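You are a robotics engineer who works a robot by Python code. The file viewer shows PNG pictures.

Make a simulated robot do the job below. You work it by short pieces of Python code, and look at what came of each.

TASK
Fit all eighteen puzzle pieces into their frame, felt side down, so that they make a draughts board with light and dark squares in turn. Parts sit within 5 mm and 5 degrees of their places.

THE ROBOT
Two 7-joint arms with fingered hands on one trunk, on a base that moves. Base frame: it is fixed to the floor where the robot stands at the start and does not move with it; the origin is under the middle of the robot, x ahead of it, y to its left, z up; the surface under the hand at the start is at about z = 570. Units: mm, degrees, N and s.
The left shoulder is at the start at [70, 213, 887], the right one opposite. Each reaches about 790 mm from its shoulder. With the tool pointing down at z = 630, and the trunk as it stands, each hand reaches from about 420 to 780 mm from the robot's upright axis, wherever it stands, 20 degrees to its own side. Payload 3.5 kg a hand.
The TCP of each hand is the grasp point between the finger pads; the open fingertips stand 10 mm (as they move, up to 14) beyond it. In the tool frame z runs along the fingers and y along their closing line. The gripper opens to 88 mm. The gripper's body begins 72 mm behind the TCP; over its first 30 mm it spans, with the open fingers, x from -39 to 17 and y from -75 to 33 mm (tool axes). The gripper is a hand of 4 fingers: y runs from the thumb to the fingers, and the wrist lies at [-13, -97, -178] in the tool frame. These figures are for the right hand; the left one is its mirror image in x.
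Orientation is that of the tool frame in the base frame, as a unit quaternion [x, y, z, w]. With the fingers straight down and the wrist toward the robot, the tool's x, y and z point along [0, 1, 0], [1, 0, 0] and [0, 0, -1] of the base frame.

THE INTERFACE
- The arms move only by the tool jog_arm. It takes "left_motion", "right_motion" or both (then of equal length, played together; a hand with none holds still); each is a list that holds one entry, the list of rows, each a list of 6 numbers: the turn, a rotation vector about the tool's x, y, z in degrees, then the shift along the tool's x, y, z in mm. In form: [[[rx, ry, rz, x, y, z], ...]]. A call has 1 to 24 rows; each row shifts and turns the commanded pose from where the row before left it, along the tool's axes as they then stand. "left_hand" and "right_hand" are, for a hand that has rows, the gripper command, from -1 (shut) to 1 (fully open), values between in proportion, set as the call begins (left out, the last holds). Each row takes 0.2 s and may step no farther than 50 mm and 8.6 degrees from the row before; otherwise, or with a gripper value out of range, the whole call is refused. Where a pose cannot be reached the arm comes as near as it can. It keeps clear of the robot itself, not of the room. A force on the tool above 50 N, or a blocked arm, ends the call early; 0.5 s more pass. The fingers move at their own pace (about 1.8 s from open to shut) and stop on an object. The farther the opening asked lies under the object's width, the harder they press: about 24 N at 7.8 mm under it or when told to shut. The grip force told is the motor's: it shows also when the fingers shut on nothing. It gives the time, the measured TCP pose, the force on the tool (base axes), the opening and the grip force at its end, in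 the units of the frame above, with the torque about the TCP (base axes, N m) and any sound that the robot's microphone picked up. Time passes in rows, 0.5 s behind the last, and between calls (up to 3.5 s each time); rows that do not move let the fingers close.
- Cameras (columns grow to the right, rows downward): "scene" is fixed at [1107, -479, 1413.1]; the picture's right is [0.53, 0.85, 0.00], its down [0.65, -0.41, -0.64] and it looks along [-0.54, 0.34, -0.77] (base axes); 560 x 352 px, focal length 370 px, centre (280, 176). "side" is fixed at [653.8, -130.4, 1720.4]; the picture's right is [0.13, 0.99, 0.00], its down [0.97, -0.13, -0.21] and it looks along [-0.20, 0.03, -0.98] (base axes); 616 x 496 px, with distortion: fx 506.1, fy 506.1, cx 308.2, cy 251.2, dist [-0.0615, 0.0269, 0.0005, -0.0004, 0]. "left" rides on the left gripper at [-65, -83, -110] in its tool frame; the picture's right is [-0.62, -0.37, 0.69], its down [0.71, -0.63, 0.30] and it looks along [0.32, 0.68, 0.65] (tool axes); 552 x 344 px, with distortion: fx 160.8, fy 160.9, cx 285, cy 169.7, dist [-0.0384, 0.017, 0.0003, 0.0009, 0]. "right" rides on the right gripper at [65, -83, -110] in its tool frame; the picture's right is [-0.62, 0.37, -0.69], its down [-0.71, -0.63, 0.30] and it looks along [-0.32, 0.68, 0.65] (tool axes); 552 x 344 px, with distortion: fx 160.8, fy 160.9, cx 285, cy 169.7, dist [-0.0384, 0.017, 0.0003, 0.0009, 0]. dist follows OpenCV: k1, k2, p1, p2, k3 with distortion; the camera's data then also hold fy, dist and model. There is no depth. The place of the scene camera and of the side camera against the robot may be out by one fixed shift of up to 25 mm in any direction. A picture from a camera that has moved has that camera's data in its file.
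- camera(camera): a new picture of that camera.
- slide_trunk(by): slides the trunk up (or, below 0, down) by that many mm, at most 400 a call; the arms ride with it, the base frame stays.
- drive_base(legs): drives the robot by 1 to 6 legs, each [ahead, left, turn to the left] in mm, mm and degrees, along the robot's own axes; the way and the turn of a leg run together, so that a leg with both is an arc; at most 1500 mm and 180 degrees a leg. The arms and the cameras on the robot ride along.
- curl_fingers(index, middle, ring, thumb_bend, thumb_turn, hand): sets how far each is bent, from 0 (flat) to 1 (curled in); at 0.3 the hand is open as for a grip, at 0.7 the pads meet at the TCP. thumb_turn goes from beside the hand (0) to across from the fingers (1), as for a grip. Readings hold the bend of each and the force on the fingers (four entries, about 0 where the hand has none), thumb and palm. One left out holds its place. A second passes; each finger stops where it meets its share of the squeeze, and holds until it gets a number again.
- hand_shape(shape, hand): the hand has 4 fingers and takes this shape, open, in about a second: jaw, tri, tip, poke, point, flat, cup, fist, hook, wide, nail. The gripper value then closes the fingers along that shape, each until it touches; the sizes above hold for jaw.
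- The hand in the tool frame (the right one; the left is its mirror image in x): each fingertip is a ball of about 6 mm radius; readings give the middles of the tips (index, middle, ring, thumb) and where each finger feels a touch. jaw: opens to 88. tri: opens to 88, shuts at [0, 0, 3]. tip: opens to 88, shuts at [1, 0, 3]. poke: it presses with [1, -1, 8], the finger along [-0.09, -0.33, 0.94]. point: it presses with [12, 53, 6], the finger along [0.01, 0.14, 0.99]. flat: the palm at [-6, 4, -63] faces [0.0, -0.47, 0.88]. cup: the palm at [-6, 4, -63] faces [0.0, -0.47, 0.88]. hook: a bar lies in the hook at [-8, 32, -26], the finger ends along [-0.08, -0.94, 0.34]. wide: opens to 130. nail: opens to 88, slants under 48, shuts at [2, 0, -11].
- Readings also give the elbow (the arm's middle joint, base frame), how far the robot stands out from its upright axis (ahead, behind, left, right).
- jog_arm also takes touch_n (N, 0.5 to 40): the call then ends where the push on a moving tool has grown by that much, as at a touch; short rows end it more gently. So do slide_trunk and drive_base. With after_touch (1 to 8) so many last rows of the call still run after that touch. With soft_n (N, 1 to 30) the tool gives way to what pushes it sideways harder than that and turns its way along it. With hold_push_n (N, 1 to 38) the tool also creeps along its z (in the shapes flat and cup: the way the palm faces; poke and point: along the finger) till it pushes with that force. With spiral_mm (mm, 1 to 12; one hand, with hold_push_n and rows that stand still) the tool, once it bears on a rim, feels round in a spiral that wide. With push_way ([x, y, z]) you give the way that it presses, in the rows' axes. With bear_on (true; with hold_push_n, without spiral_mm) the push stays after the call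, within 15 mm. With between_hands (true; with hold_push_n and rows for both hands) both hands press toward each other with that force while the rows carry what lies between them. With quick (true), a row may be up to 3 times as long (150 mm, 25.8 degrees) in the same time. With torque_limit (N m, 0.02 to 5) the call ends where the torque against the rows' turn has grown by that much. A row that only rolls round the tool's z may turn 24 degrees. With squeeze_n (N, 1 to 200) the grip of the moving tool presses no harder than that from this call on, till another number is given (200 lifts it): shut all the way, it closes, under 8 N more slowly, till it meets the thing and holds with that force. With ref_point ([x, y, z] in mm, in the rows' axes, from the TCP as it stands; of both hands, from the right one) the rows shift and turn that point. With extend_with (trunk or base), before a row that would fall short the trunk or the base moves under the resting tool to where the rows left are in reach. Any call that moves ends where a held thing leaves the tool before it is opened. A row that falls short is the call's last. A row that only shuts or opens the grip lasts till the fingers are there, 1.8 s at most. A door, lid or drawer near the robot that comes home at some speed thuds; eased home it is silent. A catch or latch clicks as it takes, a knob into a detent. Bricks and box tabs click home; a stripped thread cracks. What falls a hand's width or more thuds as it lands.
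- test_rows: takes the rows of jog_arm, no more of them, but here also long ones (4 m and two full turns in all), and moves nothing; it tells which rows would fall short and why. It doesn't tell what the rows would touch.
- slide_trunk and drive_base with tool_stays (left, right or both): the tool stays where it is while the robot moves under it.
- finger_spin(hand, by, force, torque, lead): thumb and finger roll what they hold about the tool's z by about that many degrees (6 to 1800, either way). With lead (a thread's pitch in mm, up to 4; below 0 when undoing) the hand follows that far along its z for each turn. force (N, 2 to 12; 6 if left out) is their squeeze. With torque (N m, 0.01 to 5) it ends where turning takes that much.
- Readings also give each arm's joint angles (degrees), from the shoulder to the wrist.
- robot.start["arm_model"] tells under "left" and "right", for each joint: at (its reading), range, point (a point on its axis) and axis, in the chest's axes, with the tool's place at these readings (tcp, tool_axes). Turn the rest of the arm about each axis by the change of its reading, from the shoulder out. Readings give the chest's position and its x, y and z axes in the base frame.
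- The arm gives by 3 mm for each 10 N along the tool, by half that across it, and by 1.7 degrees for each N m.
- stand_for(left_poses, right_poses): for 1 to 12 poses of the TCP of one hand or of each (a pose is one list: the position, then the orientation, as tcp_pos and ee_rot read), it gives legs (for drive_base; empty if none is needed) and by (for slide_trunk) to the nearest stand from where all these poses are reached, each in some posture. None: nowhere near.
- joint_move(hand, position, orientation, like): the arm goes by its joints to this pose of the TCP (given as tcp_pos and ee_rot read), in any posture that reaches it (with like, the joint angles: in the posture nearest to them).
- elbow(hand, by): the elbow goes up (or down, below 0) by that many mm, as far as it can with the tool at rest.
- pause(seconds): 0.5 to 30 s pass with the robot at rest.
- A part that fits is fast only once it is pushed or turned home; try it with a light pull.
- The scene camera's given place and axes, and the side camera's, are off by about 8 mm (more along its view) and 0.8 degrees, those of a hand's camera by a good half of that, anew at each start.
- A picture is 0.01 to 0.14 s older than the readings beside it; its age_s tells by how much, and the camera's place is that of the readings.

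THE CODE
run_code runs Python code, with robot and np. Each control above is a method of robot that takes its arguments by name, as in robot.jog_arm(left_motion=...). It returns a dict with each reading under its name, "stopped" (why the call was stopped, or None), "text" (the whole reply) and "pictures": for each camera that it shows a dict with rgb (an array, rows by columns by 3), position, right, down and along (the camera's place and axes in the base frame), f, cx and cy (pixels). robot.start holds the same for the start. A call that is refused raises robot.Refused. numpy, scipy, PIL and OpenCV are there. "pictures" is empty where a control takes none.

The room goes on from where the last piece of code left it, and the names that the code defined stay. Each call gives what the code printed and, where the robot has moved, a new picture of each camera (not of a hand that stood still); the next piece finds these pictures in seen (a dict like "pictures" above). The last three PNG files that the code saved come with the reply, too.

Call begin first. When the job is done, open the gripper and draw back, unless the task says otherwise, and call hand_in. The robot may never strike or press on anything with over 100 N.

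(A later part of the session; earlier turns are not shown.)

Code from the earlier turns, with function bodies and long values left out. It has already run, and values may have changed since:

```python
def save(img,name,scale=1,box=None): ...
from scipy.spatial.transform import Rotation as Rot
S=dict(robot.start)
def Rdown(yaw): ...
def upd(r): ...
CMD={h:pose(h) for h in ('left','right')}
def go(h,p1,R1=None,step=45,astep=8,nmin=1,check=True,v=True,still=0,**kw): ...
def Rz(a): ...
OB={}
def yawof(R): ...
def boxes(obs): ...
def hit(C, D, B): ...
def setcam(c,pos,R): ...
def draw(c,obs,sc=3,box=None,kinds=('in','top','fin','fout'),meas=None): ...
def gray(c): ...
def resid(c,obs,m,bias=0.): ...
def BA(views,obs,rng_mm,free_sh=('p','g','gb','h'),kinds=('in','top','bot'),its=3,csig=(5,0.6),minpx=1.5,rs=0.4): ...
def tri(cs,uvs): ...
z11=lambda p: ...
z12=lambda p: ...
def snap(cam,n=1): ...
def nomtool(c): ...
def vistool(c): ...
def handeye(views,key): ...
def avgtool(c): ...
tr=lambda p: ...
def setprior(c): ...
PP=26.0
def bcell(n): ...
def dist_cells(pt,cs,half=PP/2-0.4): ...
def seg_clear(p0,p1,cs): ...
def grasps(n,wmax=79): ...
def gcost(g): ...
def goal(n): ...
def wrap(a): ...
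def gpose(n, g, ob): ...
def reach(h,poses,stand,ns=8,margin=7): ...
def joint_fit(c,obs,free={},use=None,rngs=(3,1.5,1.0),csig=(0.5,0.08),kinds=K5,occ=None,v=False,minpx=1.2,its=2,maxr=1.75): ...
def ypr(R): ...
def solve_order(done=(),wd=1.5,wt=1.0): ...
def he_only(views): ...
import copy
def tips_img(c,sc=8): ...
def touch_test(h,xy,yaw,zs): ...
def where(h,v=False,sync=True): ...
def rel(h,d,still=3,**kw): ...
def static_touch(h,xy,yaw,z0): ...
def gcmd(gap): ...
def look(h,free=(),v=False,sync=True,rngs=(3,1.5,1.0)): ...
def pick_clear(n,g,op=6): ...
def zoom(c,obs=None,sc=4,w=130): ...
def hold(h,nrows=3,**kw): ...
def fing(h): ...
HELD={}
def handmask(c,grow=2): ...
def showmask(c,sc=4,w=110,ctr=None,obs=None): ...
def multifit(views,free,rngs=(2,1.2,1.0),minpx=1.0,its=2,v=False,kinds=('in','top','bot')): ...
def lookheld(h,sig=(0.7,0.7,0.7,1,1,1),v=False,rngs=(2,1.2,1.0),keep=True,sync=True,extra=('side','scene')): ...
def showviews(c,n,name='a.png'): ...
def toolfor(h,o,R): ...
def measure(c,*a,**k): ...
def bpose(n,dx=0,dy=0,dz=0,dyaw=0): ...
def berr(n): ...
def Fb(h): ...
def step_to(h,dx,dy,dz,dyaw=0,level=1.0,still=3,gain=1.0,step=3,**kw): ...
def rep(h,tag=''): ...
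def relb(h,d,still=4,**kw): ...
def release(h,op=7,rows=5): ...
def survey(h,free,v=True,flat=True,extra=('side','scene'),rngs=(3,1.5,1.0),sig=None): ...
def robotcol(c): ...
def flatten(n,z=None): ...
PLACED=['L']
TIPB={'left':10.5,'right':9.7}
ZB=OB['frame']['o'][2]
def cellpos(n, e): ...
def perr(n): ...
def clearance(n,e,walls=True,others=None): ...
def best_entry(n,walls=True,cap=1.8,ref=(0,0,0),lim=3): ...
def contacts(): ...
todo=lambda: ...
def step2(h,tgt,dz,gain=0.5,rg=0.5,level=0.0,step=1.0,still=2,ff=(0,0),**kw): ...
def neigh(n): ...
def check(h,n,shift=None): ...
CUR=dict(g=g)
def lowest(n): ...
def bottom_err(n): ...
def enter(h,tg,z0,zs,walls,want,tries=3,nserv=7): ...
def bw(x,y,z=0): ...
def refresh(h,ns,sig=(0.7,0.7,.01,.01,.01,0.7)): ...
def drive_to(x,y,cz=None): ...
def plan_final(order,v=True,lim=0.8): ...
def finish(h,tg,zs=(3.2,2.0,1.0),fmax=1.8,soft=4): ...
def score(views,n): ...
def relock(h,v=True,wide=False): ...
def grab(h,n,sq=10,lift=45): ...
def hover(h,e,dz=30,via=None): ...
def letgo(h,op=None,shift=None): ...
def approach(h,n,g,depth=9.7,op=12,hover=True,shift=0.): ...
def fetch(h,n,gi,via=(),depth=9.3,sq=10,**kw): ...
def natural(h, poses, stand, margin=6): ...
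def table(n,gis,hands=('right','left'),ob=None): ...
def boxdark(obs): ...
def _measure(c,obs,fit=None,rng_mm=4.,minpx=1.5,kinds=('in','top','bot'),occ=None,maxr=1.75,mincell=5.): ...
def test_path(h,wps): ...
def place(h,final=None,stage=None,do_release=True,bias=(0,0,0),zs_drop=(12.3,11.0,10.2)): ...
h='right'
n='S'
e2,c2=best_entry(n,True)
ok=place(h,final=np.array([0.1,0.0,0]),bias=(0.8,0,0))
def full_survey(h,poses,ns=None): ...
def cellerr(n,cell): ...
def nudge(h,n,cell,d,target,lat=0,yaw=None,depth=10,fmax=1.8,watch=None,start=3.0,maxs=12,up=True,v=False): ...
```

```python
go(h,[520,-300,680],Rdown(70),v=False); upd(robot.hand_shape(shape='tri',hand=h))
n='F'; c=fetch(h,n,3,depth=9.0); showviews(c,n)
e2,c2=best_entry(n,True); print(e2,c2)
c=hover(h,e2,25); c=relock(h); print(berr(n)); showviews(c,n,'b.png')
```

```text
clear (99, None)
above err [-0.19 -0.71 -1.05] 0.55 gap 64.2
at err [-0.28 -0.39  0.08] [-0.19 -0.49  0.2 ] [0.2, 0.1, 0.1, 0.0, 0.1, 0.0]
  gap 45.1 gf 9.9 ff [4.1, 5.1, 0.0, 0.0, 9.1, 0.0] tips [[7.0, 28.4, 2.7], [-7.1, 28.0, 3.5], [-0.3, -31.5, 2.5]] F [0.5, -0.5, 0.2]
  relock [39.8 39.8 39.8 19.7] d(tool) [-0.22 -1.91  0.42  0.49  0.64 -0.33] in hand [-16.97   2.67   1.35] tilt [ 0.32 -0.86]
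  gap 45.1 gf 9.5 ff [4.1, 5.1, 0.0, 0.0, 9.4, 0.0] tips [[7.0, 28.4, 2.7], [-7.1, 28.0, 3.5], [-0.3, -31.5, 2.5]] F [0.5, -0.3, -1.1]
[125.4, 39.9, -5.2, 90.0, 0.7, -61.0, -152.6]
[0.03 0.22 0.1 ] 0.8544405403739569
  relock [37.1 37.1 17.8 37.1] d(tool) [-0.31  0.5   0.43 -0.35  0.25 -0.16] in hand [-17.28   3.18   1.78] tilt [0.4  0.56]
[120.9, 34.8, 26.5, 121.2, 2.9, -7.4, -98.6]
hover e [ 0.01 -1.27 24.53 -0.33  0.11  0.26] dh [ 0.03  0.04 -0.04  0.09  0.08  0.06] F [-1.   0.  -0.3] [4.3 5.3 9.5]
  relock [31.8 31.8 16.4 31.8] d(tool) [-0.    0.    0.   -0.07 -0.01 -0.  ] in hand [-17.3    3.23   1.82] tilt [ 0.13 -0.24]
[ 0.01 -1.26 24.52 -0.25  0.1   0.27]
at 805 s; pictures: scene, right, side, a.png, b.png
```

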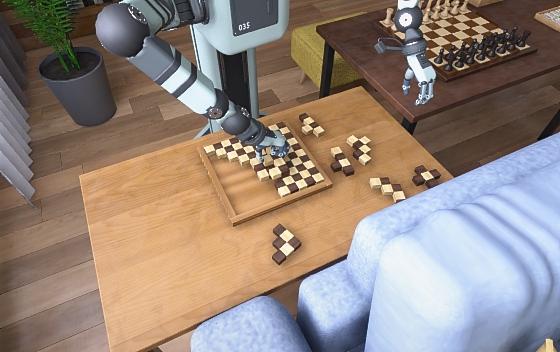

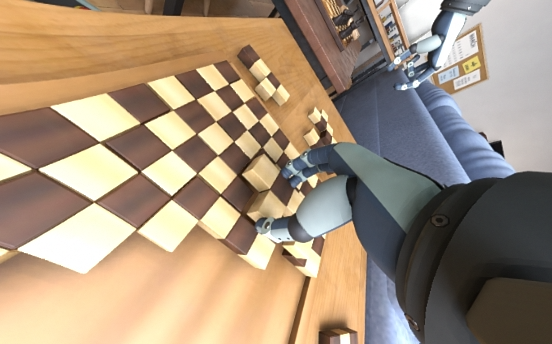

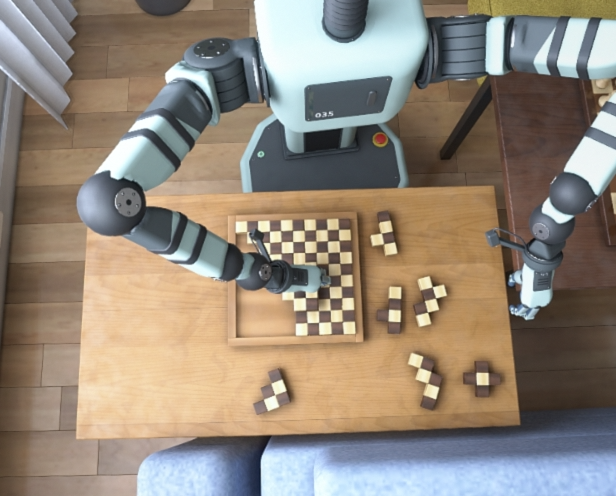

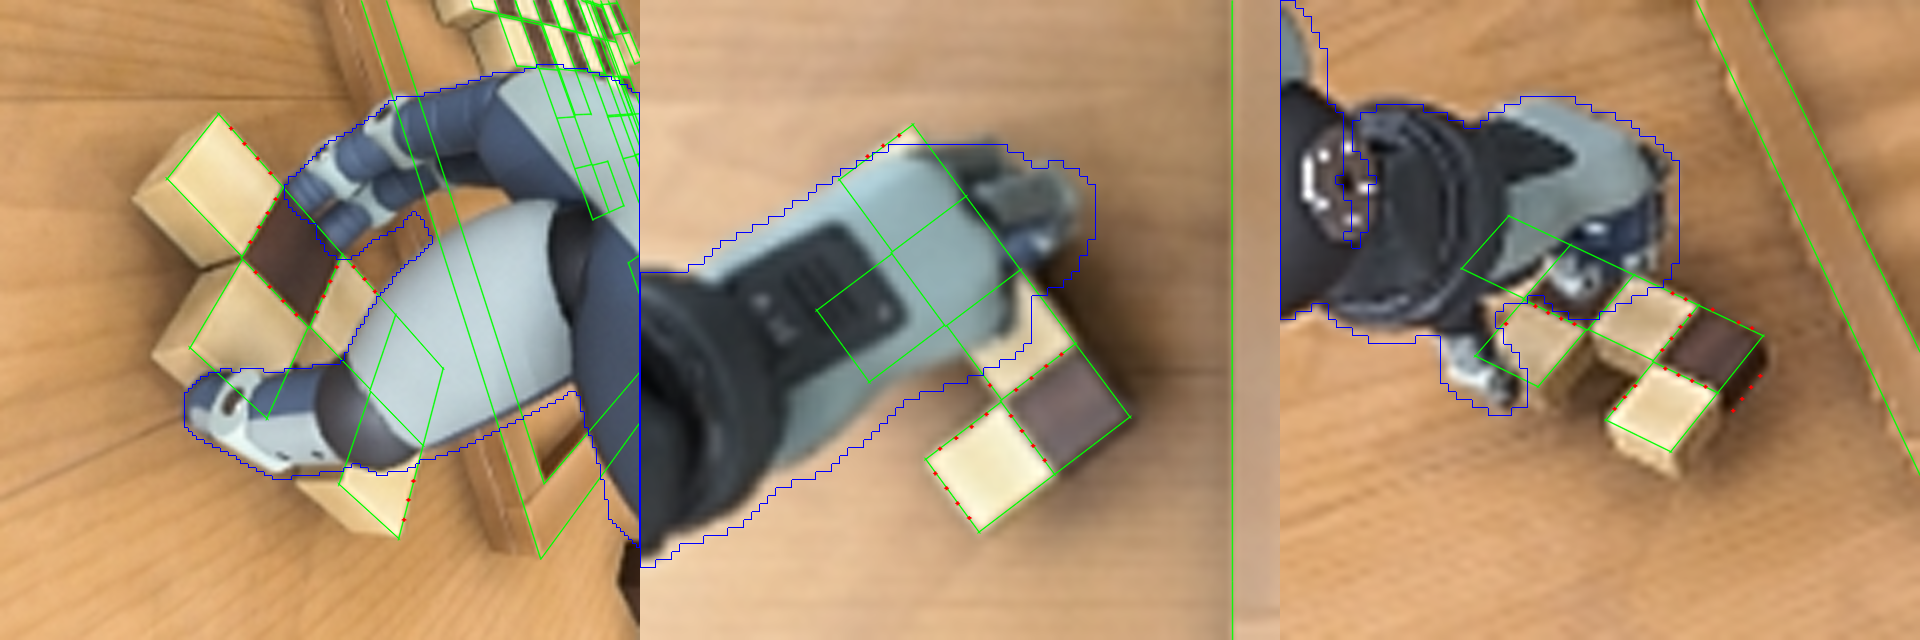

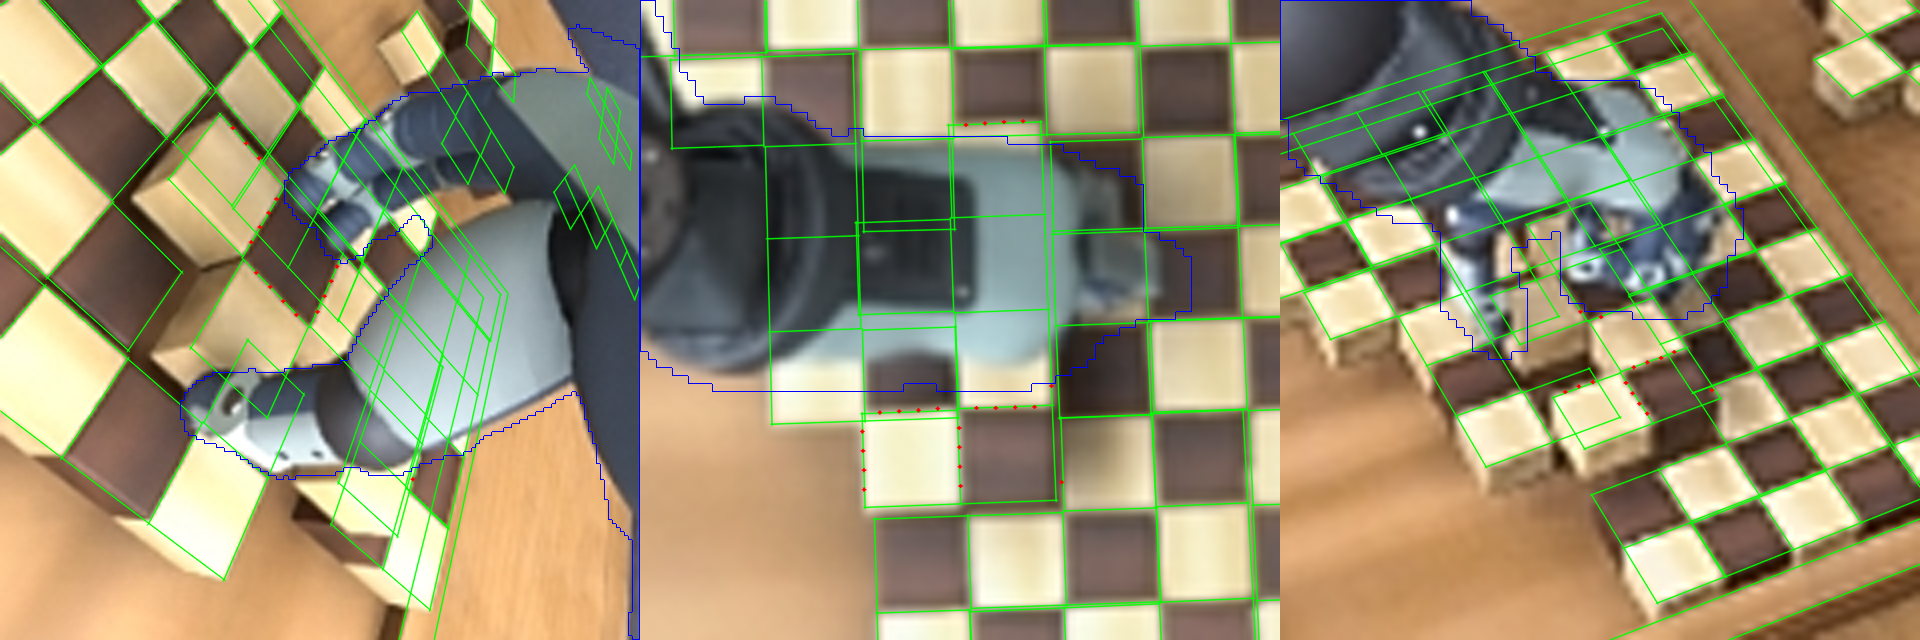

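```python
ok=place(h,final=e2,do_release=False,zs_drop=(12.3,10.8,9.6)); print(ok); c=rep(h); showviews(c,n)
```

```text
final [0.03 0.22 0.1 ] entry [0.03 0.22 0.1 ] 0.85 with walls [0.03 0.22 0.1 ] 0.85 stage False drop ['Z1', 'S', 'Q']
  relock [33.2 33.2 33.2 33.2] d(tool) [ 0.57 -0.59  0.12 -0.13  0.2   1.32] in hand [-16.74   2.64   1.94] tilt [0.1  0.33]
 e [-2.12  0.57 21.01  0.33  0.15 -1.03] dh [ 0.    0.   -0.01  0.01  0.01  0.  ] F [ 0.5  0.1 -1.2] [4.4 5.  9.3]
 servo e [-0.31  0.83 18.21  0.1  -0.15  0.3 ] dh [ 0.49  0.32  0.04 -0.21 -0.33  0.83] F [-0.8 -0.7 -1. ] [3.9 5.5 9.5]
 servo e [-0.09  0.33 19.47  0.13 -0.06  0.64] dh [0.06 0.1  0.   0.03 0.06 0.36] F [ 1.2 -0.1 -0.1] [3.9 5.5 9.5]
 servo e [ 0.69  0.6  19.78  0.21  0.02  0.55] dh [-0.02 -0.07 -0.    0.08  0.06 -0.09] F [-0.8  1.3 -1.1] [3.9 5.5 9.5]
 servo e [ 1.   -0.07 19.01  0.15  0.   -0.01] dh [ 0.09  0.06 -0.07  0.   -0.08 -0.05] F [ 0.4 -0.1  0.2] [4.  5.5 9.5]
 servo e [-0.71  0.28 19.33  0.18  0.01  0.06] dh [-0.03  0.01  0.01  0.01  0.01  0.06] F [-0.6 -1.  -0.4] [4.  5.5 9.6]
 servo e [-0.37 -0.36 19.63  0.15 -0.05 -0.02] dh [-0.01 -0.04  0.04 -0.03 -0.06 -0.09] F [ 0.7 -0.1 -1.5] [4.1 5.4 9.4]
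 servo e [ 0.36 -0.02 18.99  0.23  0.05  0.11] dh [-0.05 -0.    0.02  0.07  0.11  0.14] F [ 0.5  0.3 -0.7] [3.9 5.5 9.6]
  clearance now 0.54
 down16.8 e [ 0.04  1.21 17.14  0.08  0.1   0.02] dh [ 0.02 -0.06 -0.03 -0.13  0.05 -0.12] F [-0.5 -0.  -0.6] [4.  5.5 9.5]
 down14.8 e [-0.1   0.45 14.41  0.13  0.21  0.22] dh [-0.01  0.08 -0.    0.05  0.09  0.21] F [ 0.7 -0.  -1.2] [4.  5.5 9.5]
12.3 e [ 0.4   0.84 12.42  0.07  0.09 -0.04] dh [ 0.13  0.02 -0.13 -0.08 -0.1  -0.25] F [ 0.  -0.1  0.4] [3.9 5.5 9.5]
10.8 e [-0.32  0.36 10.97  0.09  0.15  0.16] dh [-0.07  0.07  0.03  0.06  0.04  0.21] F [ 0.2 -0.2 -0.7] [4.  5.5 9.5]
soft e [-0.28 -0.33 11.22  0.02  0.   -0.38] dh [-0.15 -0.67  0.15 -0.08 -0.12 -0.55] F [-0.6 -0.4 -0.4] [1.6 2.8 4.2]
9.6 e [ 0.73 -0.51  9.42  0.15  0.11 -0.39] dh [-0.03 -0.06 -0.05  0.08  0.08 -0.01] F [ 0.4 -0.1  0.1] [1.7 2.7 4.2]
fine e [ 0.02  0.71  9.25  0.6  -0.02  0.04] dh [ 0.04  0.07 -0.09  0.04  0.03 -0.06] F [ 1.  -0.1  0. ] [1.8 2.3 4. ]
fine e [0.17 1.06 8.79 0.69 0.72 0.3 ] dh [ 0.32  0.24 -0.45  0.17  0.71  0.27] F [ 0.9 -0.7  1. ] [1.6 2.5 4.3]
fine e [0.02 0.23 9.73 0.65 0.67 0.75] dh [ 0.07  0.2  -0.02 -0.04 -0.03  0.43] F [-1.  -0.5  0.1] [1.6 2.6 4. ]
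fine e [-0.16  0.13  9.55  0.18  0.91 -0.16] dh [-0.25 -0.12  0.24 -0.4   0.19 -0.41] F [ 0.   0.  -1.6] [1.6 2.3 3.9]
True
 e [-0.19  0.09  9.59 -0.03  0.95 -0.21] dh [-0.03 -0.04  0.05 -0.2   0.06 -0.04] F [ 0.   0.  -1.6] [1.6 2.3 3.9]
at 821 s; pictures: scene, right, side, a.png
```

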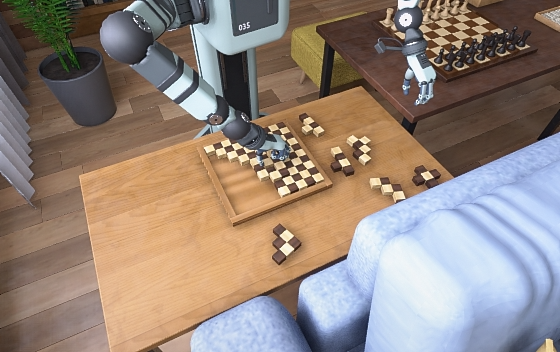

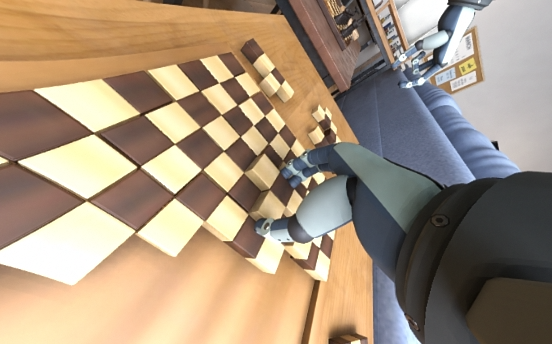

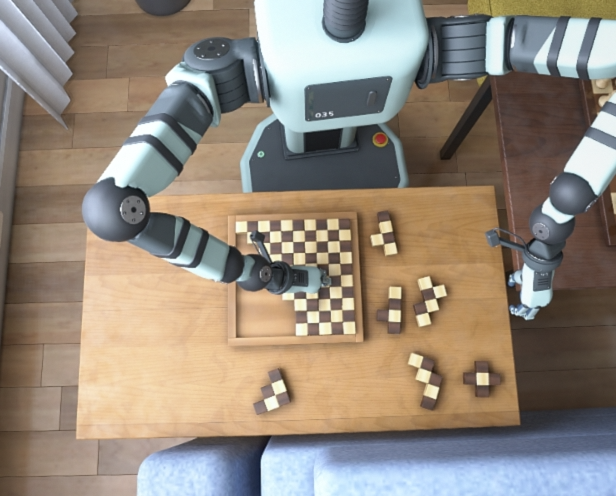

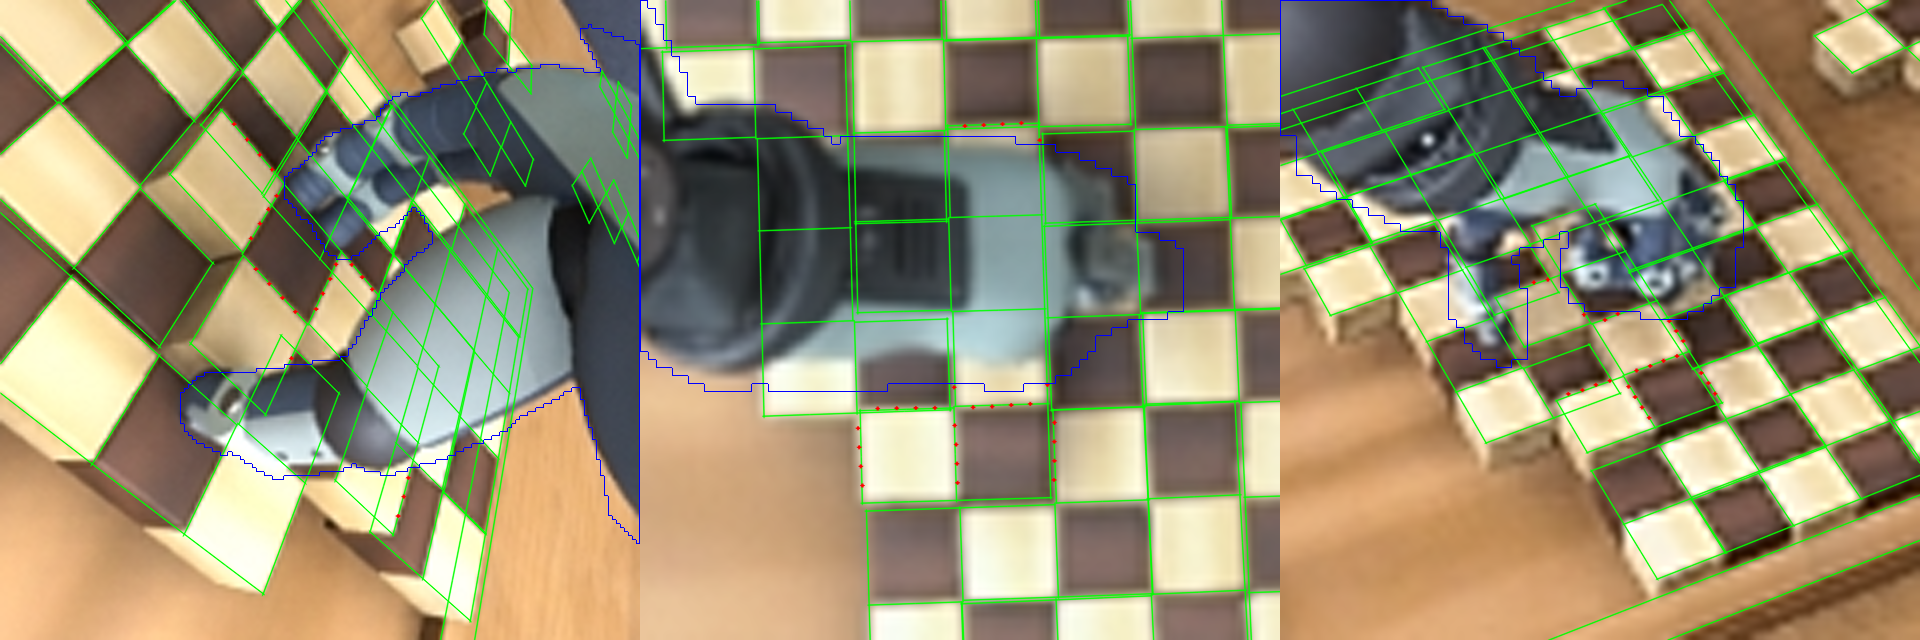

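```python
c=letgo(h); showviews(c,n); save(c['rgb'],'b.png',3,(100,60,400,344))
```

```text
gap 60.3 gf 0.1 ff [0.0, 0.1, 0.1, 0.0, 0.1, 0.0] tips [[6.6, 37.1, 4.1], [-7.2, 36.4, 3.9], [0.2, -36.5, 1.4]] F [0.5, 0.9, 0.6]
  6dof F [-0.51 -0.12 -0.17 -0.22 -0.19 -0.71]
   Z2 [ 0.35  0.75 -0.09] Z1 [0.84 0.25 0.29] Q [ 1.02  0.66 -0.37] K [-0.34  0.29 -0.48] S [-0.32 -0.69  0.26] F [-0.52 -0.22 -0.62]
at 826 s; pictures: scene, right, side, a.png, b.png
```

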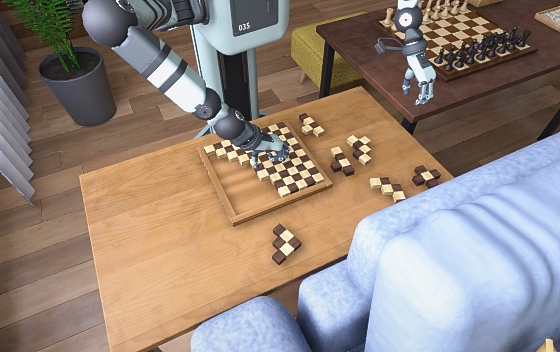

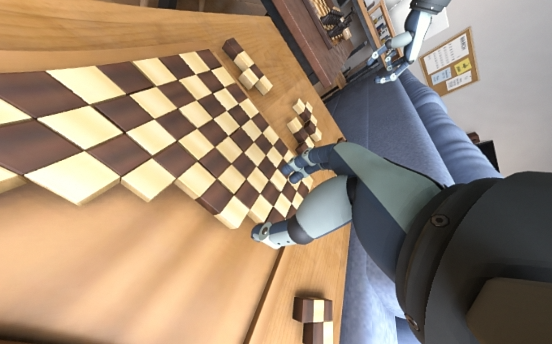

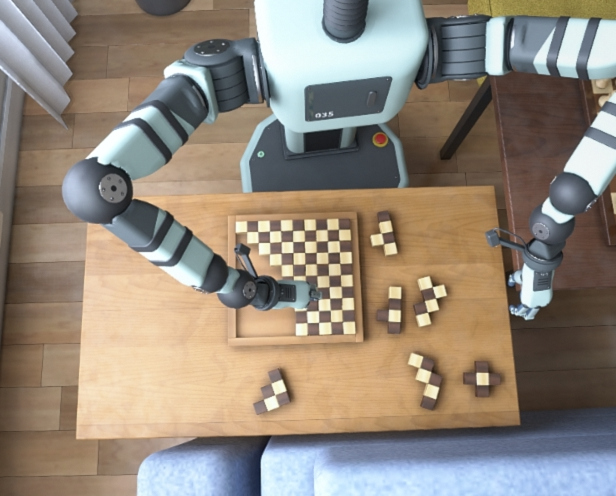

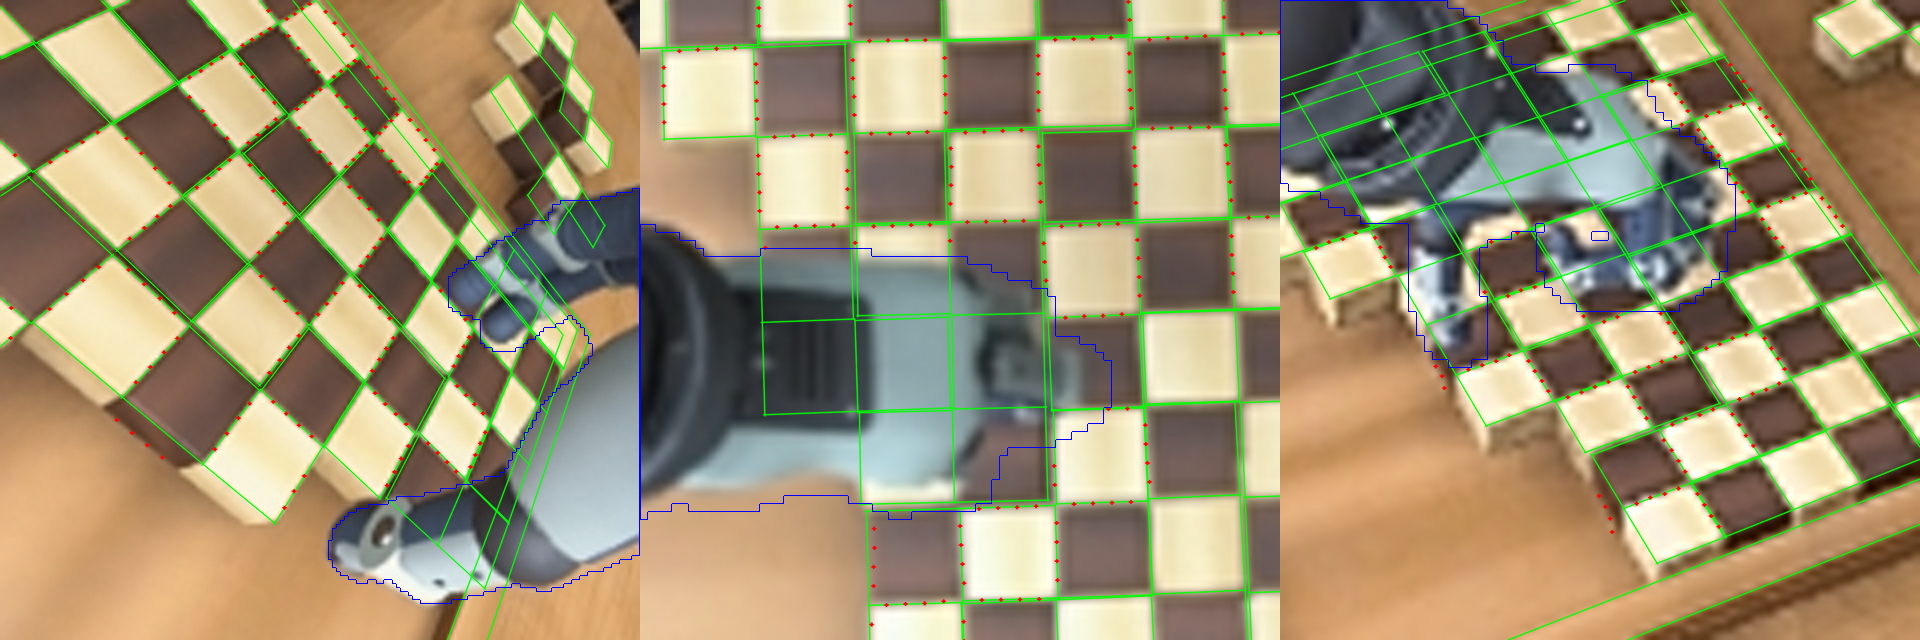

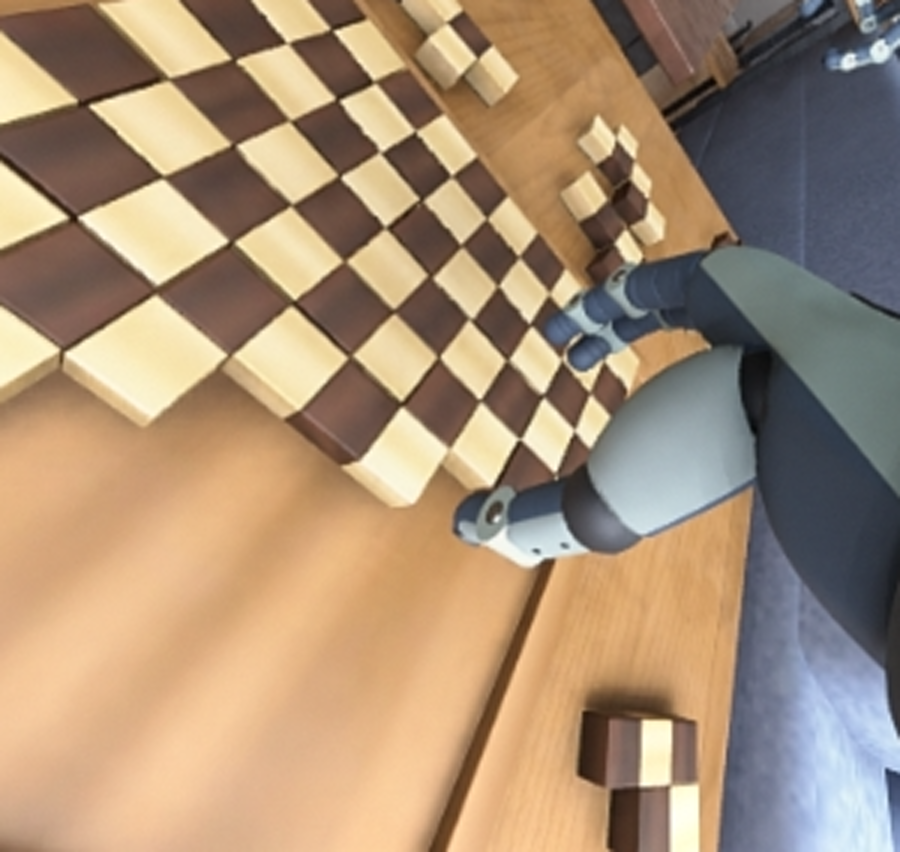

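```python
n='A'; c=fetch(h,n,0,via=[([620,-220,670],40)]); showviews(c,n)
plan_final(todo()); e1,c1=best_entry(n,False); e2,c2=best_entry(n,True); print(e1,c1,e2,c2)
c=hover(h,e2,25); showviews(c,n,'b.png')
```

```text
clear (99, None)
above err [0.33 0.71 1.95] 0.02 gap 66.8
at err [-0.07  0.15 -0.33] [0.2  0.19 0.02] [0.1, 0.0, 0.0, 0.0, 0.1, 0.0]
  gap 49.7 gf 9.3 ff [4.3, 4.1, 0.0, 0.0, 8.3, 0.0] tips [[7.0, 22.6, 3.1], [-6.6, 23.0, 3.1], [0.0, -35.9, 2.9]] F [-0.6, -0.2, -0.6]
  relock [ 9.5 12.1 32.8 10.2] d(tool) [ 0.35 -6.91 -0.13  0.41  0.02  0.6 ] in hand [  3.87 -11.2   -0.05] tilt [ 0.4  -0.16]
  gap 49.7 gf 9.6 ff [4.4, 4.1, 0.1, 0.0, 8.2, 0.0] tips [[7.0, 22.6, 3.1], [-6.6, 23.0, 3.1], [0.0, -35.9, 2.9]] F [0.5, -0.2, -0.9]
[108.6, 28.2, 33.9, 82.5, 18.0, 4.4, -44.0]
A (0.1,0.3) t 1.0 1.6 | Y3 (-0.1,-0.4) t 1.6 1.2 | X (-0.4,-0.4) t 1.6 1.6 | Y2 (-0.4,-0.4) t 1.1 0.7 | H (-0.0,-0.4) t 1.1 1.2 | M (-0.0,-0.0) t 0.7 0.6
[ 0.68 -1.67 -0.  ] 1.8000133075369136 [-0.08 -1.71 -0.  ] 1.0411196106225173
  relock [35.7 35.7 13.4 35.7] d(tool) [ 0.65  0.03 -0.02  0.57 -1.22  0.81] in hand [  4.52 -11.17  -0.07] tilt [ 0.62 -1.01]
[117.1, 29.1, 39.2, 121.4, 45.2, 34.3, -3.1]
hover e [-1.11 -3.06 23.87 -0.27  0.27  1.23] dh [-0.21 -0.76  0.1  -0.2   0.11  1.46] F [ 0.2 -0.2  0.2] [4.5 4.7 8.8]
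at 843 s; pictures: scene, right, side, a.png, b.png
```

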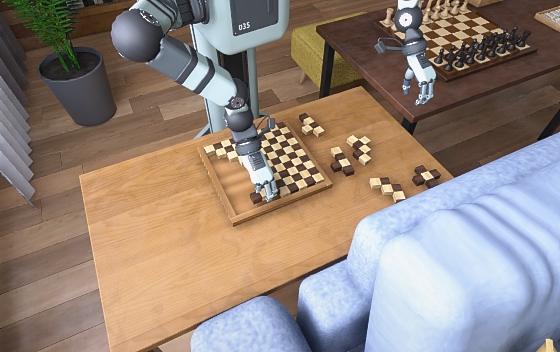

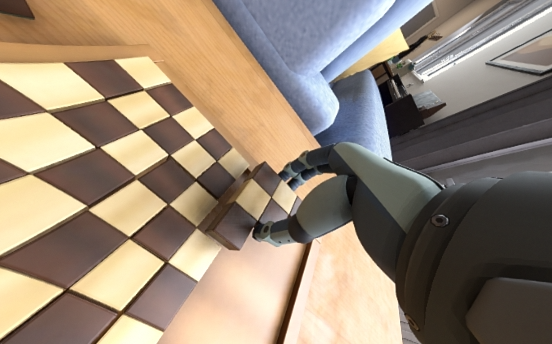

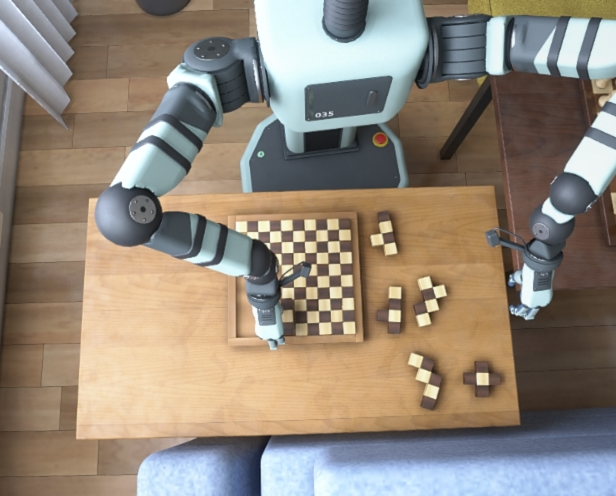

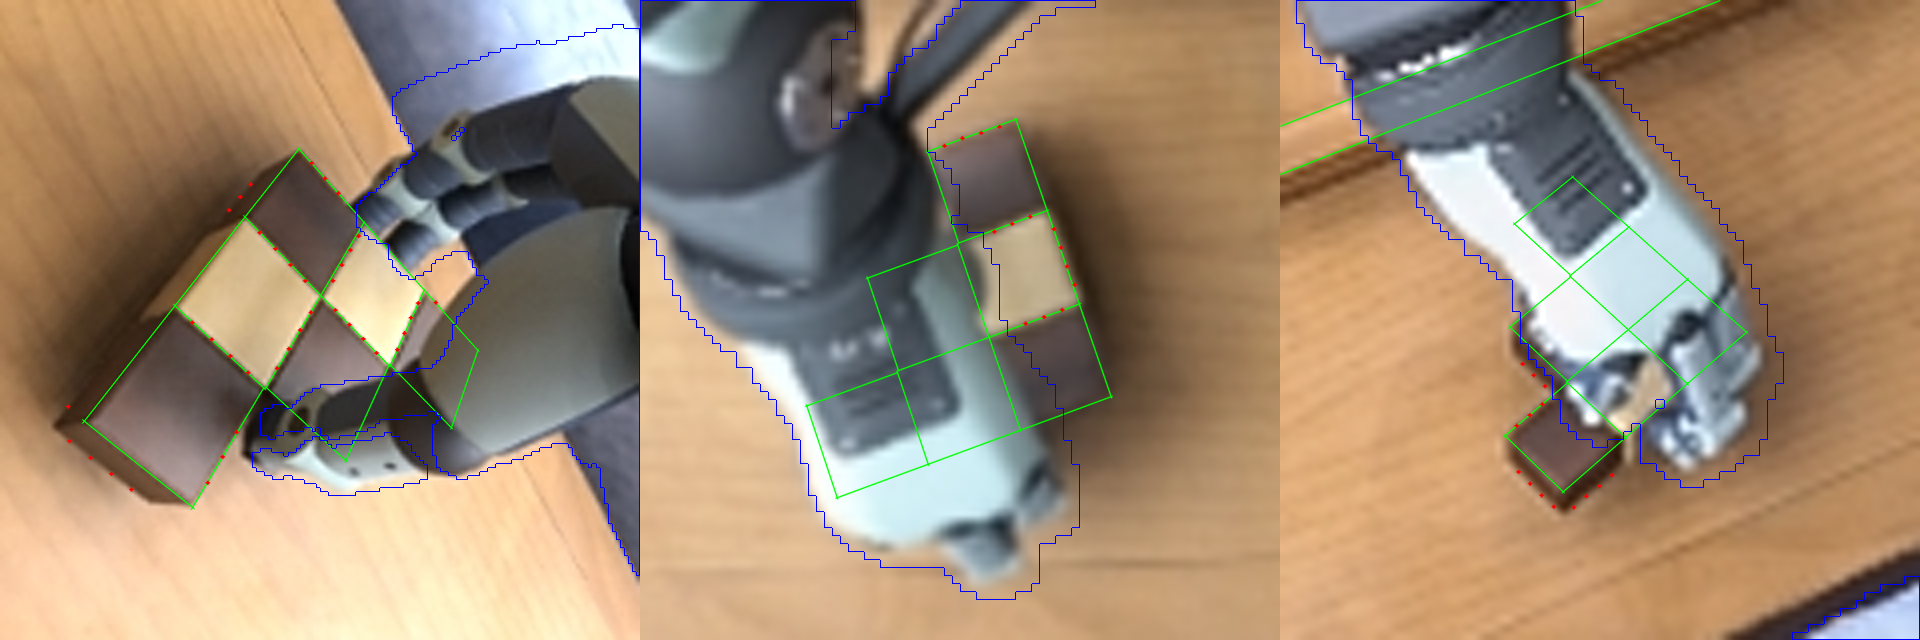

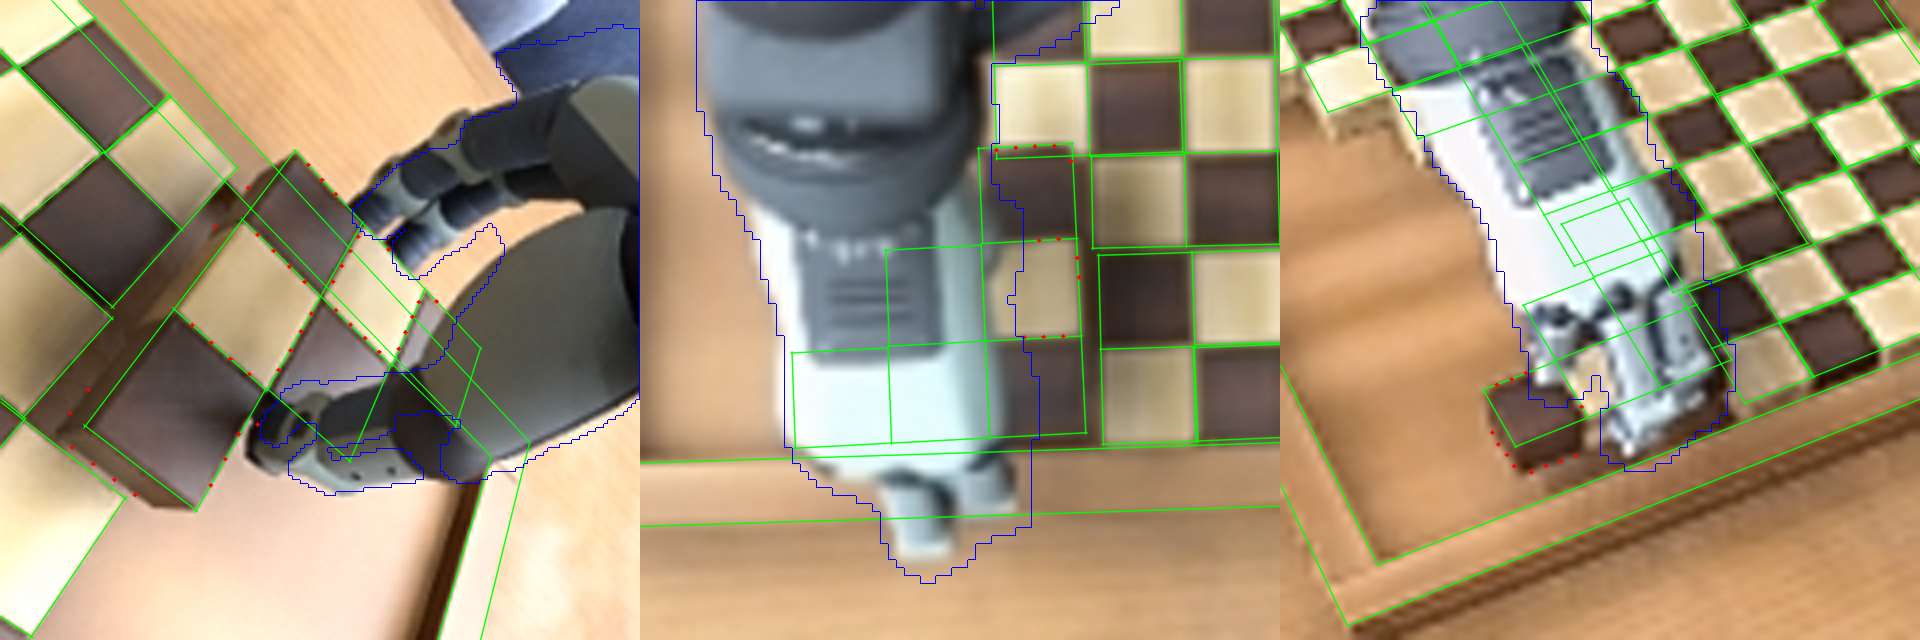

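```python
def relock(h,v=True,wide=False):
    n,t,Rr=HELD[h]; c=snap(h); p,R=vistool(c); OB[n]=dict(o=p+R@t,R=R@Rr)
    joint_fit(c,OB,use=[k for k in OB if k!=n]); p,R=vistool(c); vs=[c,snap('side'),snap('scene')]; res=[]
    T_=np.array(S[h+'_fingertips']); mid=((T_[0,1]+T_[1,1])/2+T_[3,1])/2; dy0=CUR['g']['lon']+mid-t[1]
    starts=[(0,0,0),(0,dy0,0),(0,dy0-2.5,0),(0,dy0+2.5,0),(0,dy0,2),(0,dy0,-2)]
    for dx,dy,a in starts:
        OB[n]=dict(o=p+R@(t+[dx,dy,0]),R=Rz(a)@R@Rr)
        multifit(vs,{n:(2,2,1.2,2.5,2.5,2.5)},rngs=(3,2,1.2,1),minpx=1.2); res.append((score(vs,n),copy.deepcopy(OB[n])))
    k=int(np.argmax([r[0] for r in res])); OB[n]=res[k][1]; multifit(vs,{n:(.5,.5,.5,1,1,1)},rngs=(1,)); c['views']=vs
    t2,R2=R.T@(OB[n]['o']-p),R.T@OB[n]['R']; c['dh']=np.r_[t2-t,np.degrees(Rot.from_matrix(R2@Rr.T).as_rotvec())]
    HELD[h]=(n,t2,R2); CMD[h]=(p.copy(),R.copy())
    if v: print('  relock',np.array([r[0] for r in res]).round(1),'d(tool)',c['dh'],'in hand',t2,'tilt',ypr(OB[n]['R'])[1:])
    return c
ok=place(h,final=np.array([0.4,0.3,0]),stage=True,bias=(-0.1,0,0)); print(ok); showviews(CUR['c'],n)
```

```text
final [0.4 0.3 0. ] entry [ 0.68 -1.67  0.  ] 1.8 with walls [-0.18 -1.71  0.  ] 1.04 stage True drop []
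  relock [26. 26. 26. 26. 26. 26.] d(tool) [ 0.45  0.07  0.22 -0.15 -0.44  1.04] in hand [  4.19 -11.25   0.04] tilt [-0.17 -0.62]
 e [ 0.44 -1.37 20.3  -0.62 -0.23 -1.09] dh [-0.   -0.    0.   -0.01 -0.   -0.01] F [-0.9  0.8 -0.6] [4.6 4.  8.4]
 servo e [ 0.7  -2.23 19.13 -0.73 -0.25 -0.19] dh [-0.   -0.02 -0.03 -0.01 -0.07  0.01] F [ 0.1  0.2 -0.3] [4.5 4.  8.4]
  clearance now 1.91
 down16.8 e [ 0.62 -1.66 16.6  -0.69 -0.39  0.15] dh [-0.02 -0.19  0.    0.09 -0.13  0.34] F [-0.2  0.5 -0.4] [4.5 4.4 8.8]
 down14.8 e [ 1.65 -2.01 14.94 -0.63 -0.28  0.18] dh [ 0.03 -0.04 -0.04  0.01 -0.01  0.03] F [-0.2 -0.1 -0.4] [4.5 4.4 8.8]
 e [ 0.87 -2.51 11.79 -0.61 -0.53  0.27] dh [ 0.11 -0.09 -0.13  0.01 -0.17  0.09] F [-0.1 -1.5 -0.9] [4.4 4.3 8.7]
 servo e [ 0.01 -2.16 10.75  0.09 -0.19  0.26] dh [-0.05  0.04  0.07 -0.01 -0.03  0.01] F [ 0.8 -0.6 -0.6] [4.5 4.4 8.8]
 servo e [-0.55 -2.07 10.07  0.07 -0.42 -0.21] dh [ 0.02 -0.03 -0.01  0.04 -0.22  0.  ] F [ 0.5  0.  -1.3] [4.5 4.4 8.8]
 servo e [ 0.05 -1.73 10.27  0.02 -0.29 -0.24] dh [-0.01 -0.01 -0.01 -0.02  0.12  0.02] F [ 0.1 -0.1 -0.4] [4.5 4.4 8.8]
  clearance now 0.70
 down8.0 e [ 0.72 -1.02  8.23  0.13 -0.33 -0.29] dh [-0.02  0.06  0.06  0.07 -0.1  -0.1 ] F [-0.   0.1 -0.4] [4.5 4.4 8.7]
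 down6.0 e [ 0.07 -1.75  5.52  0.06 -0.16 -0.3 ] dh [-0.06  0.02  0.06 -0.04  0.27  0.01] F [ 1.2 -0.9 -0.1] [4.5 4.3 8.9]
3.2 e [ 0.53 -0.14  3.07  0.1  -0.07 -0.25] dh [ 0.08 -0.07 -0.11  0.04  0.03  0.05] F [ 0.4 -0.3 -0.7] [5.2 3.9 9. ]
2.0 e [0.02 0.04 2.17 1.46 0.03 0.27] dh [-0.22 -0.02  0.17  1.36 -0.09  0.  ] F [-0.4 -0.  -0.3] [5.1 4.  9. ]
soft e [-0.15  0.21  1.91  0.27 -0.46  0.26] dh [-0.19  0.23 -0.29 -1.23 -0.38 -0.02] F [0.1 0.  0.4] [2.  1.8 3.7]
1.0 e [-0.29  0.32  0.91 -0.18 -0.33  0.36] dh [-0.09 -0.09  0.08 -0.42  0.14  0.08] F [ 0.3  0.1 -0.6] [2.  1.7 3.6]
fine e [ 0.76  0.35  1.04 -0.45 -0.24 -0.12] dh [ 0.08 -0.02 -0.06 -0.24  0.06 -0.02] F [ 0.1  1.2 -0.8] [2.  1.7 3.6]
fine e [ 0.32  0.14  1.4   0.17  0.06 -0.21] dh [ 0.17 -0.17 -0.1   0.7   0.35 -0.02] F [-0.8  0.3 -0.4] [2.1 1.4 3.5]
  gap 73.3 gf 0.0 ff [0.1, 0.1, 0.1, 0.1, 0.0, 0.1] tips [[7.9, 41.5, 4.0], [-7.2, 42.1, 2.9], [0.2, -42.7, 3.5]] F [-0.6, 0.0, 0.0]
  6dof A [ 0.14 -0.11 -0.04 -0.34  0.61  0.48]
   Z2 [ 0.38  0.72 -0.1 ] S [-0.39 -0.65  0.18] F [-0.49 -0.15 -0.24] A [ 0.08 -0.11  0.46]
True
at 863 s; pictures: scene, right, side, a.png
```

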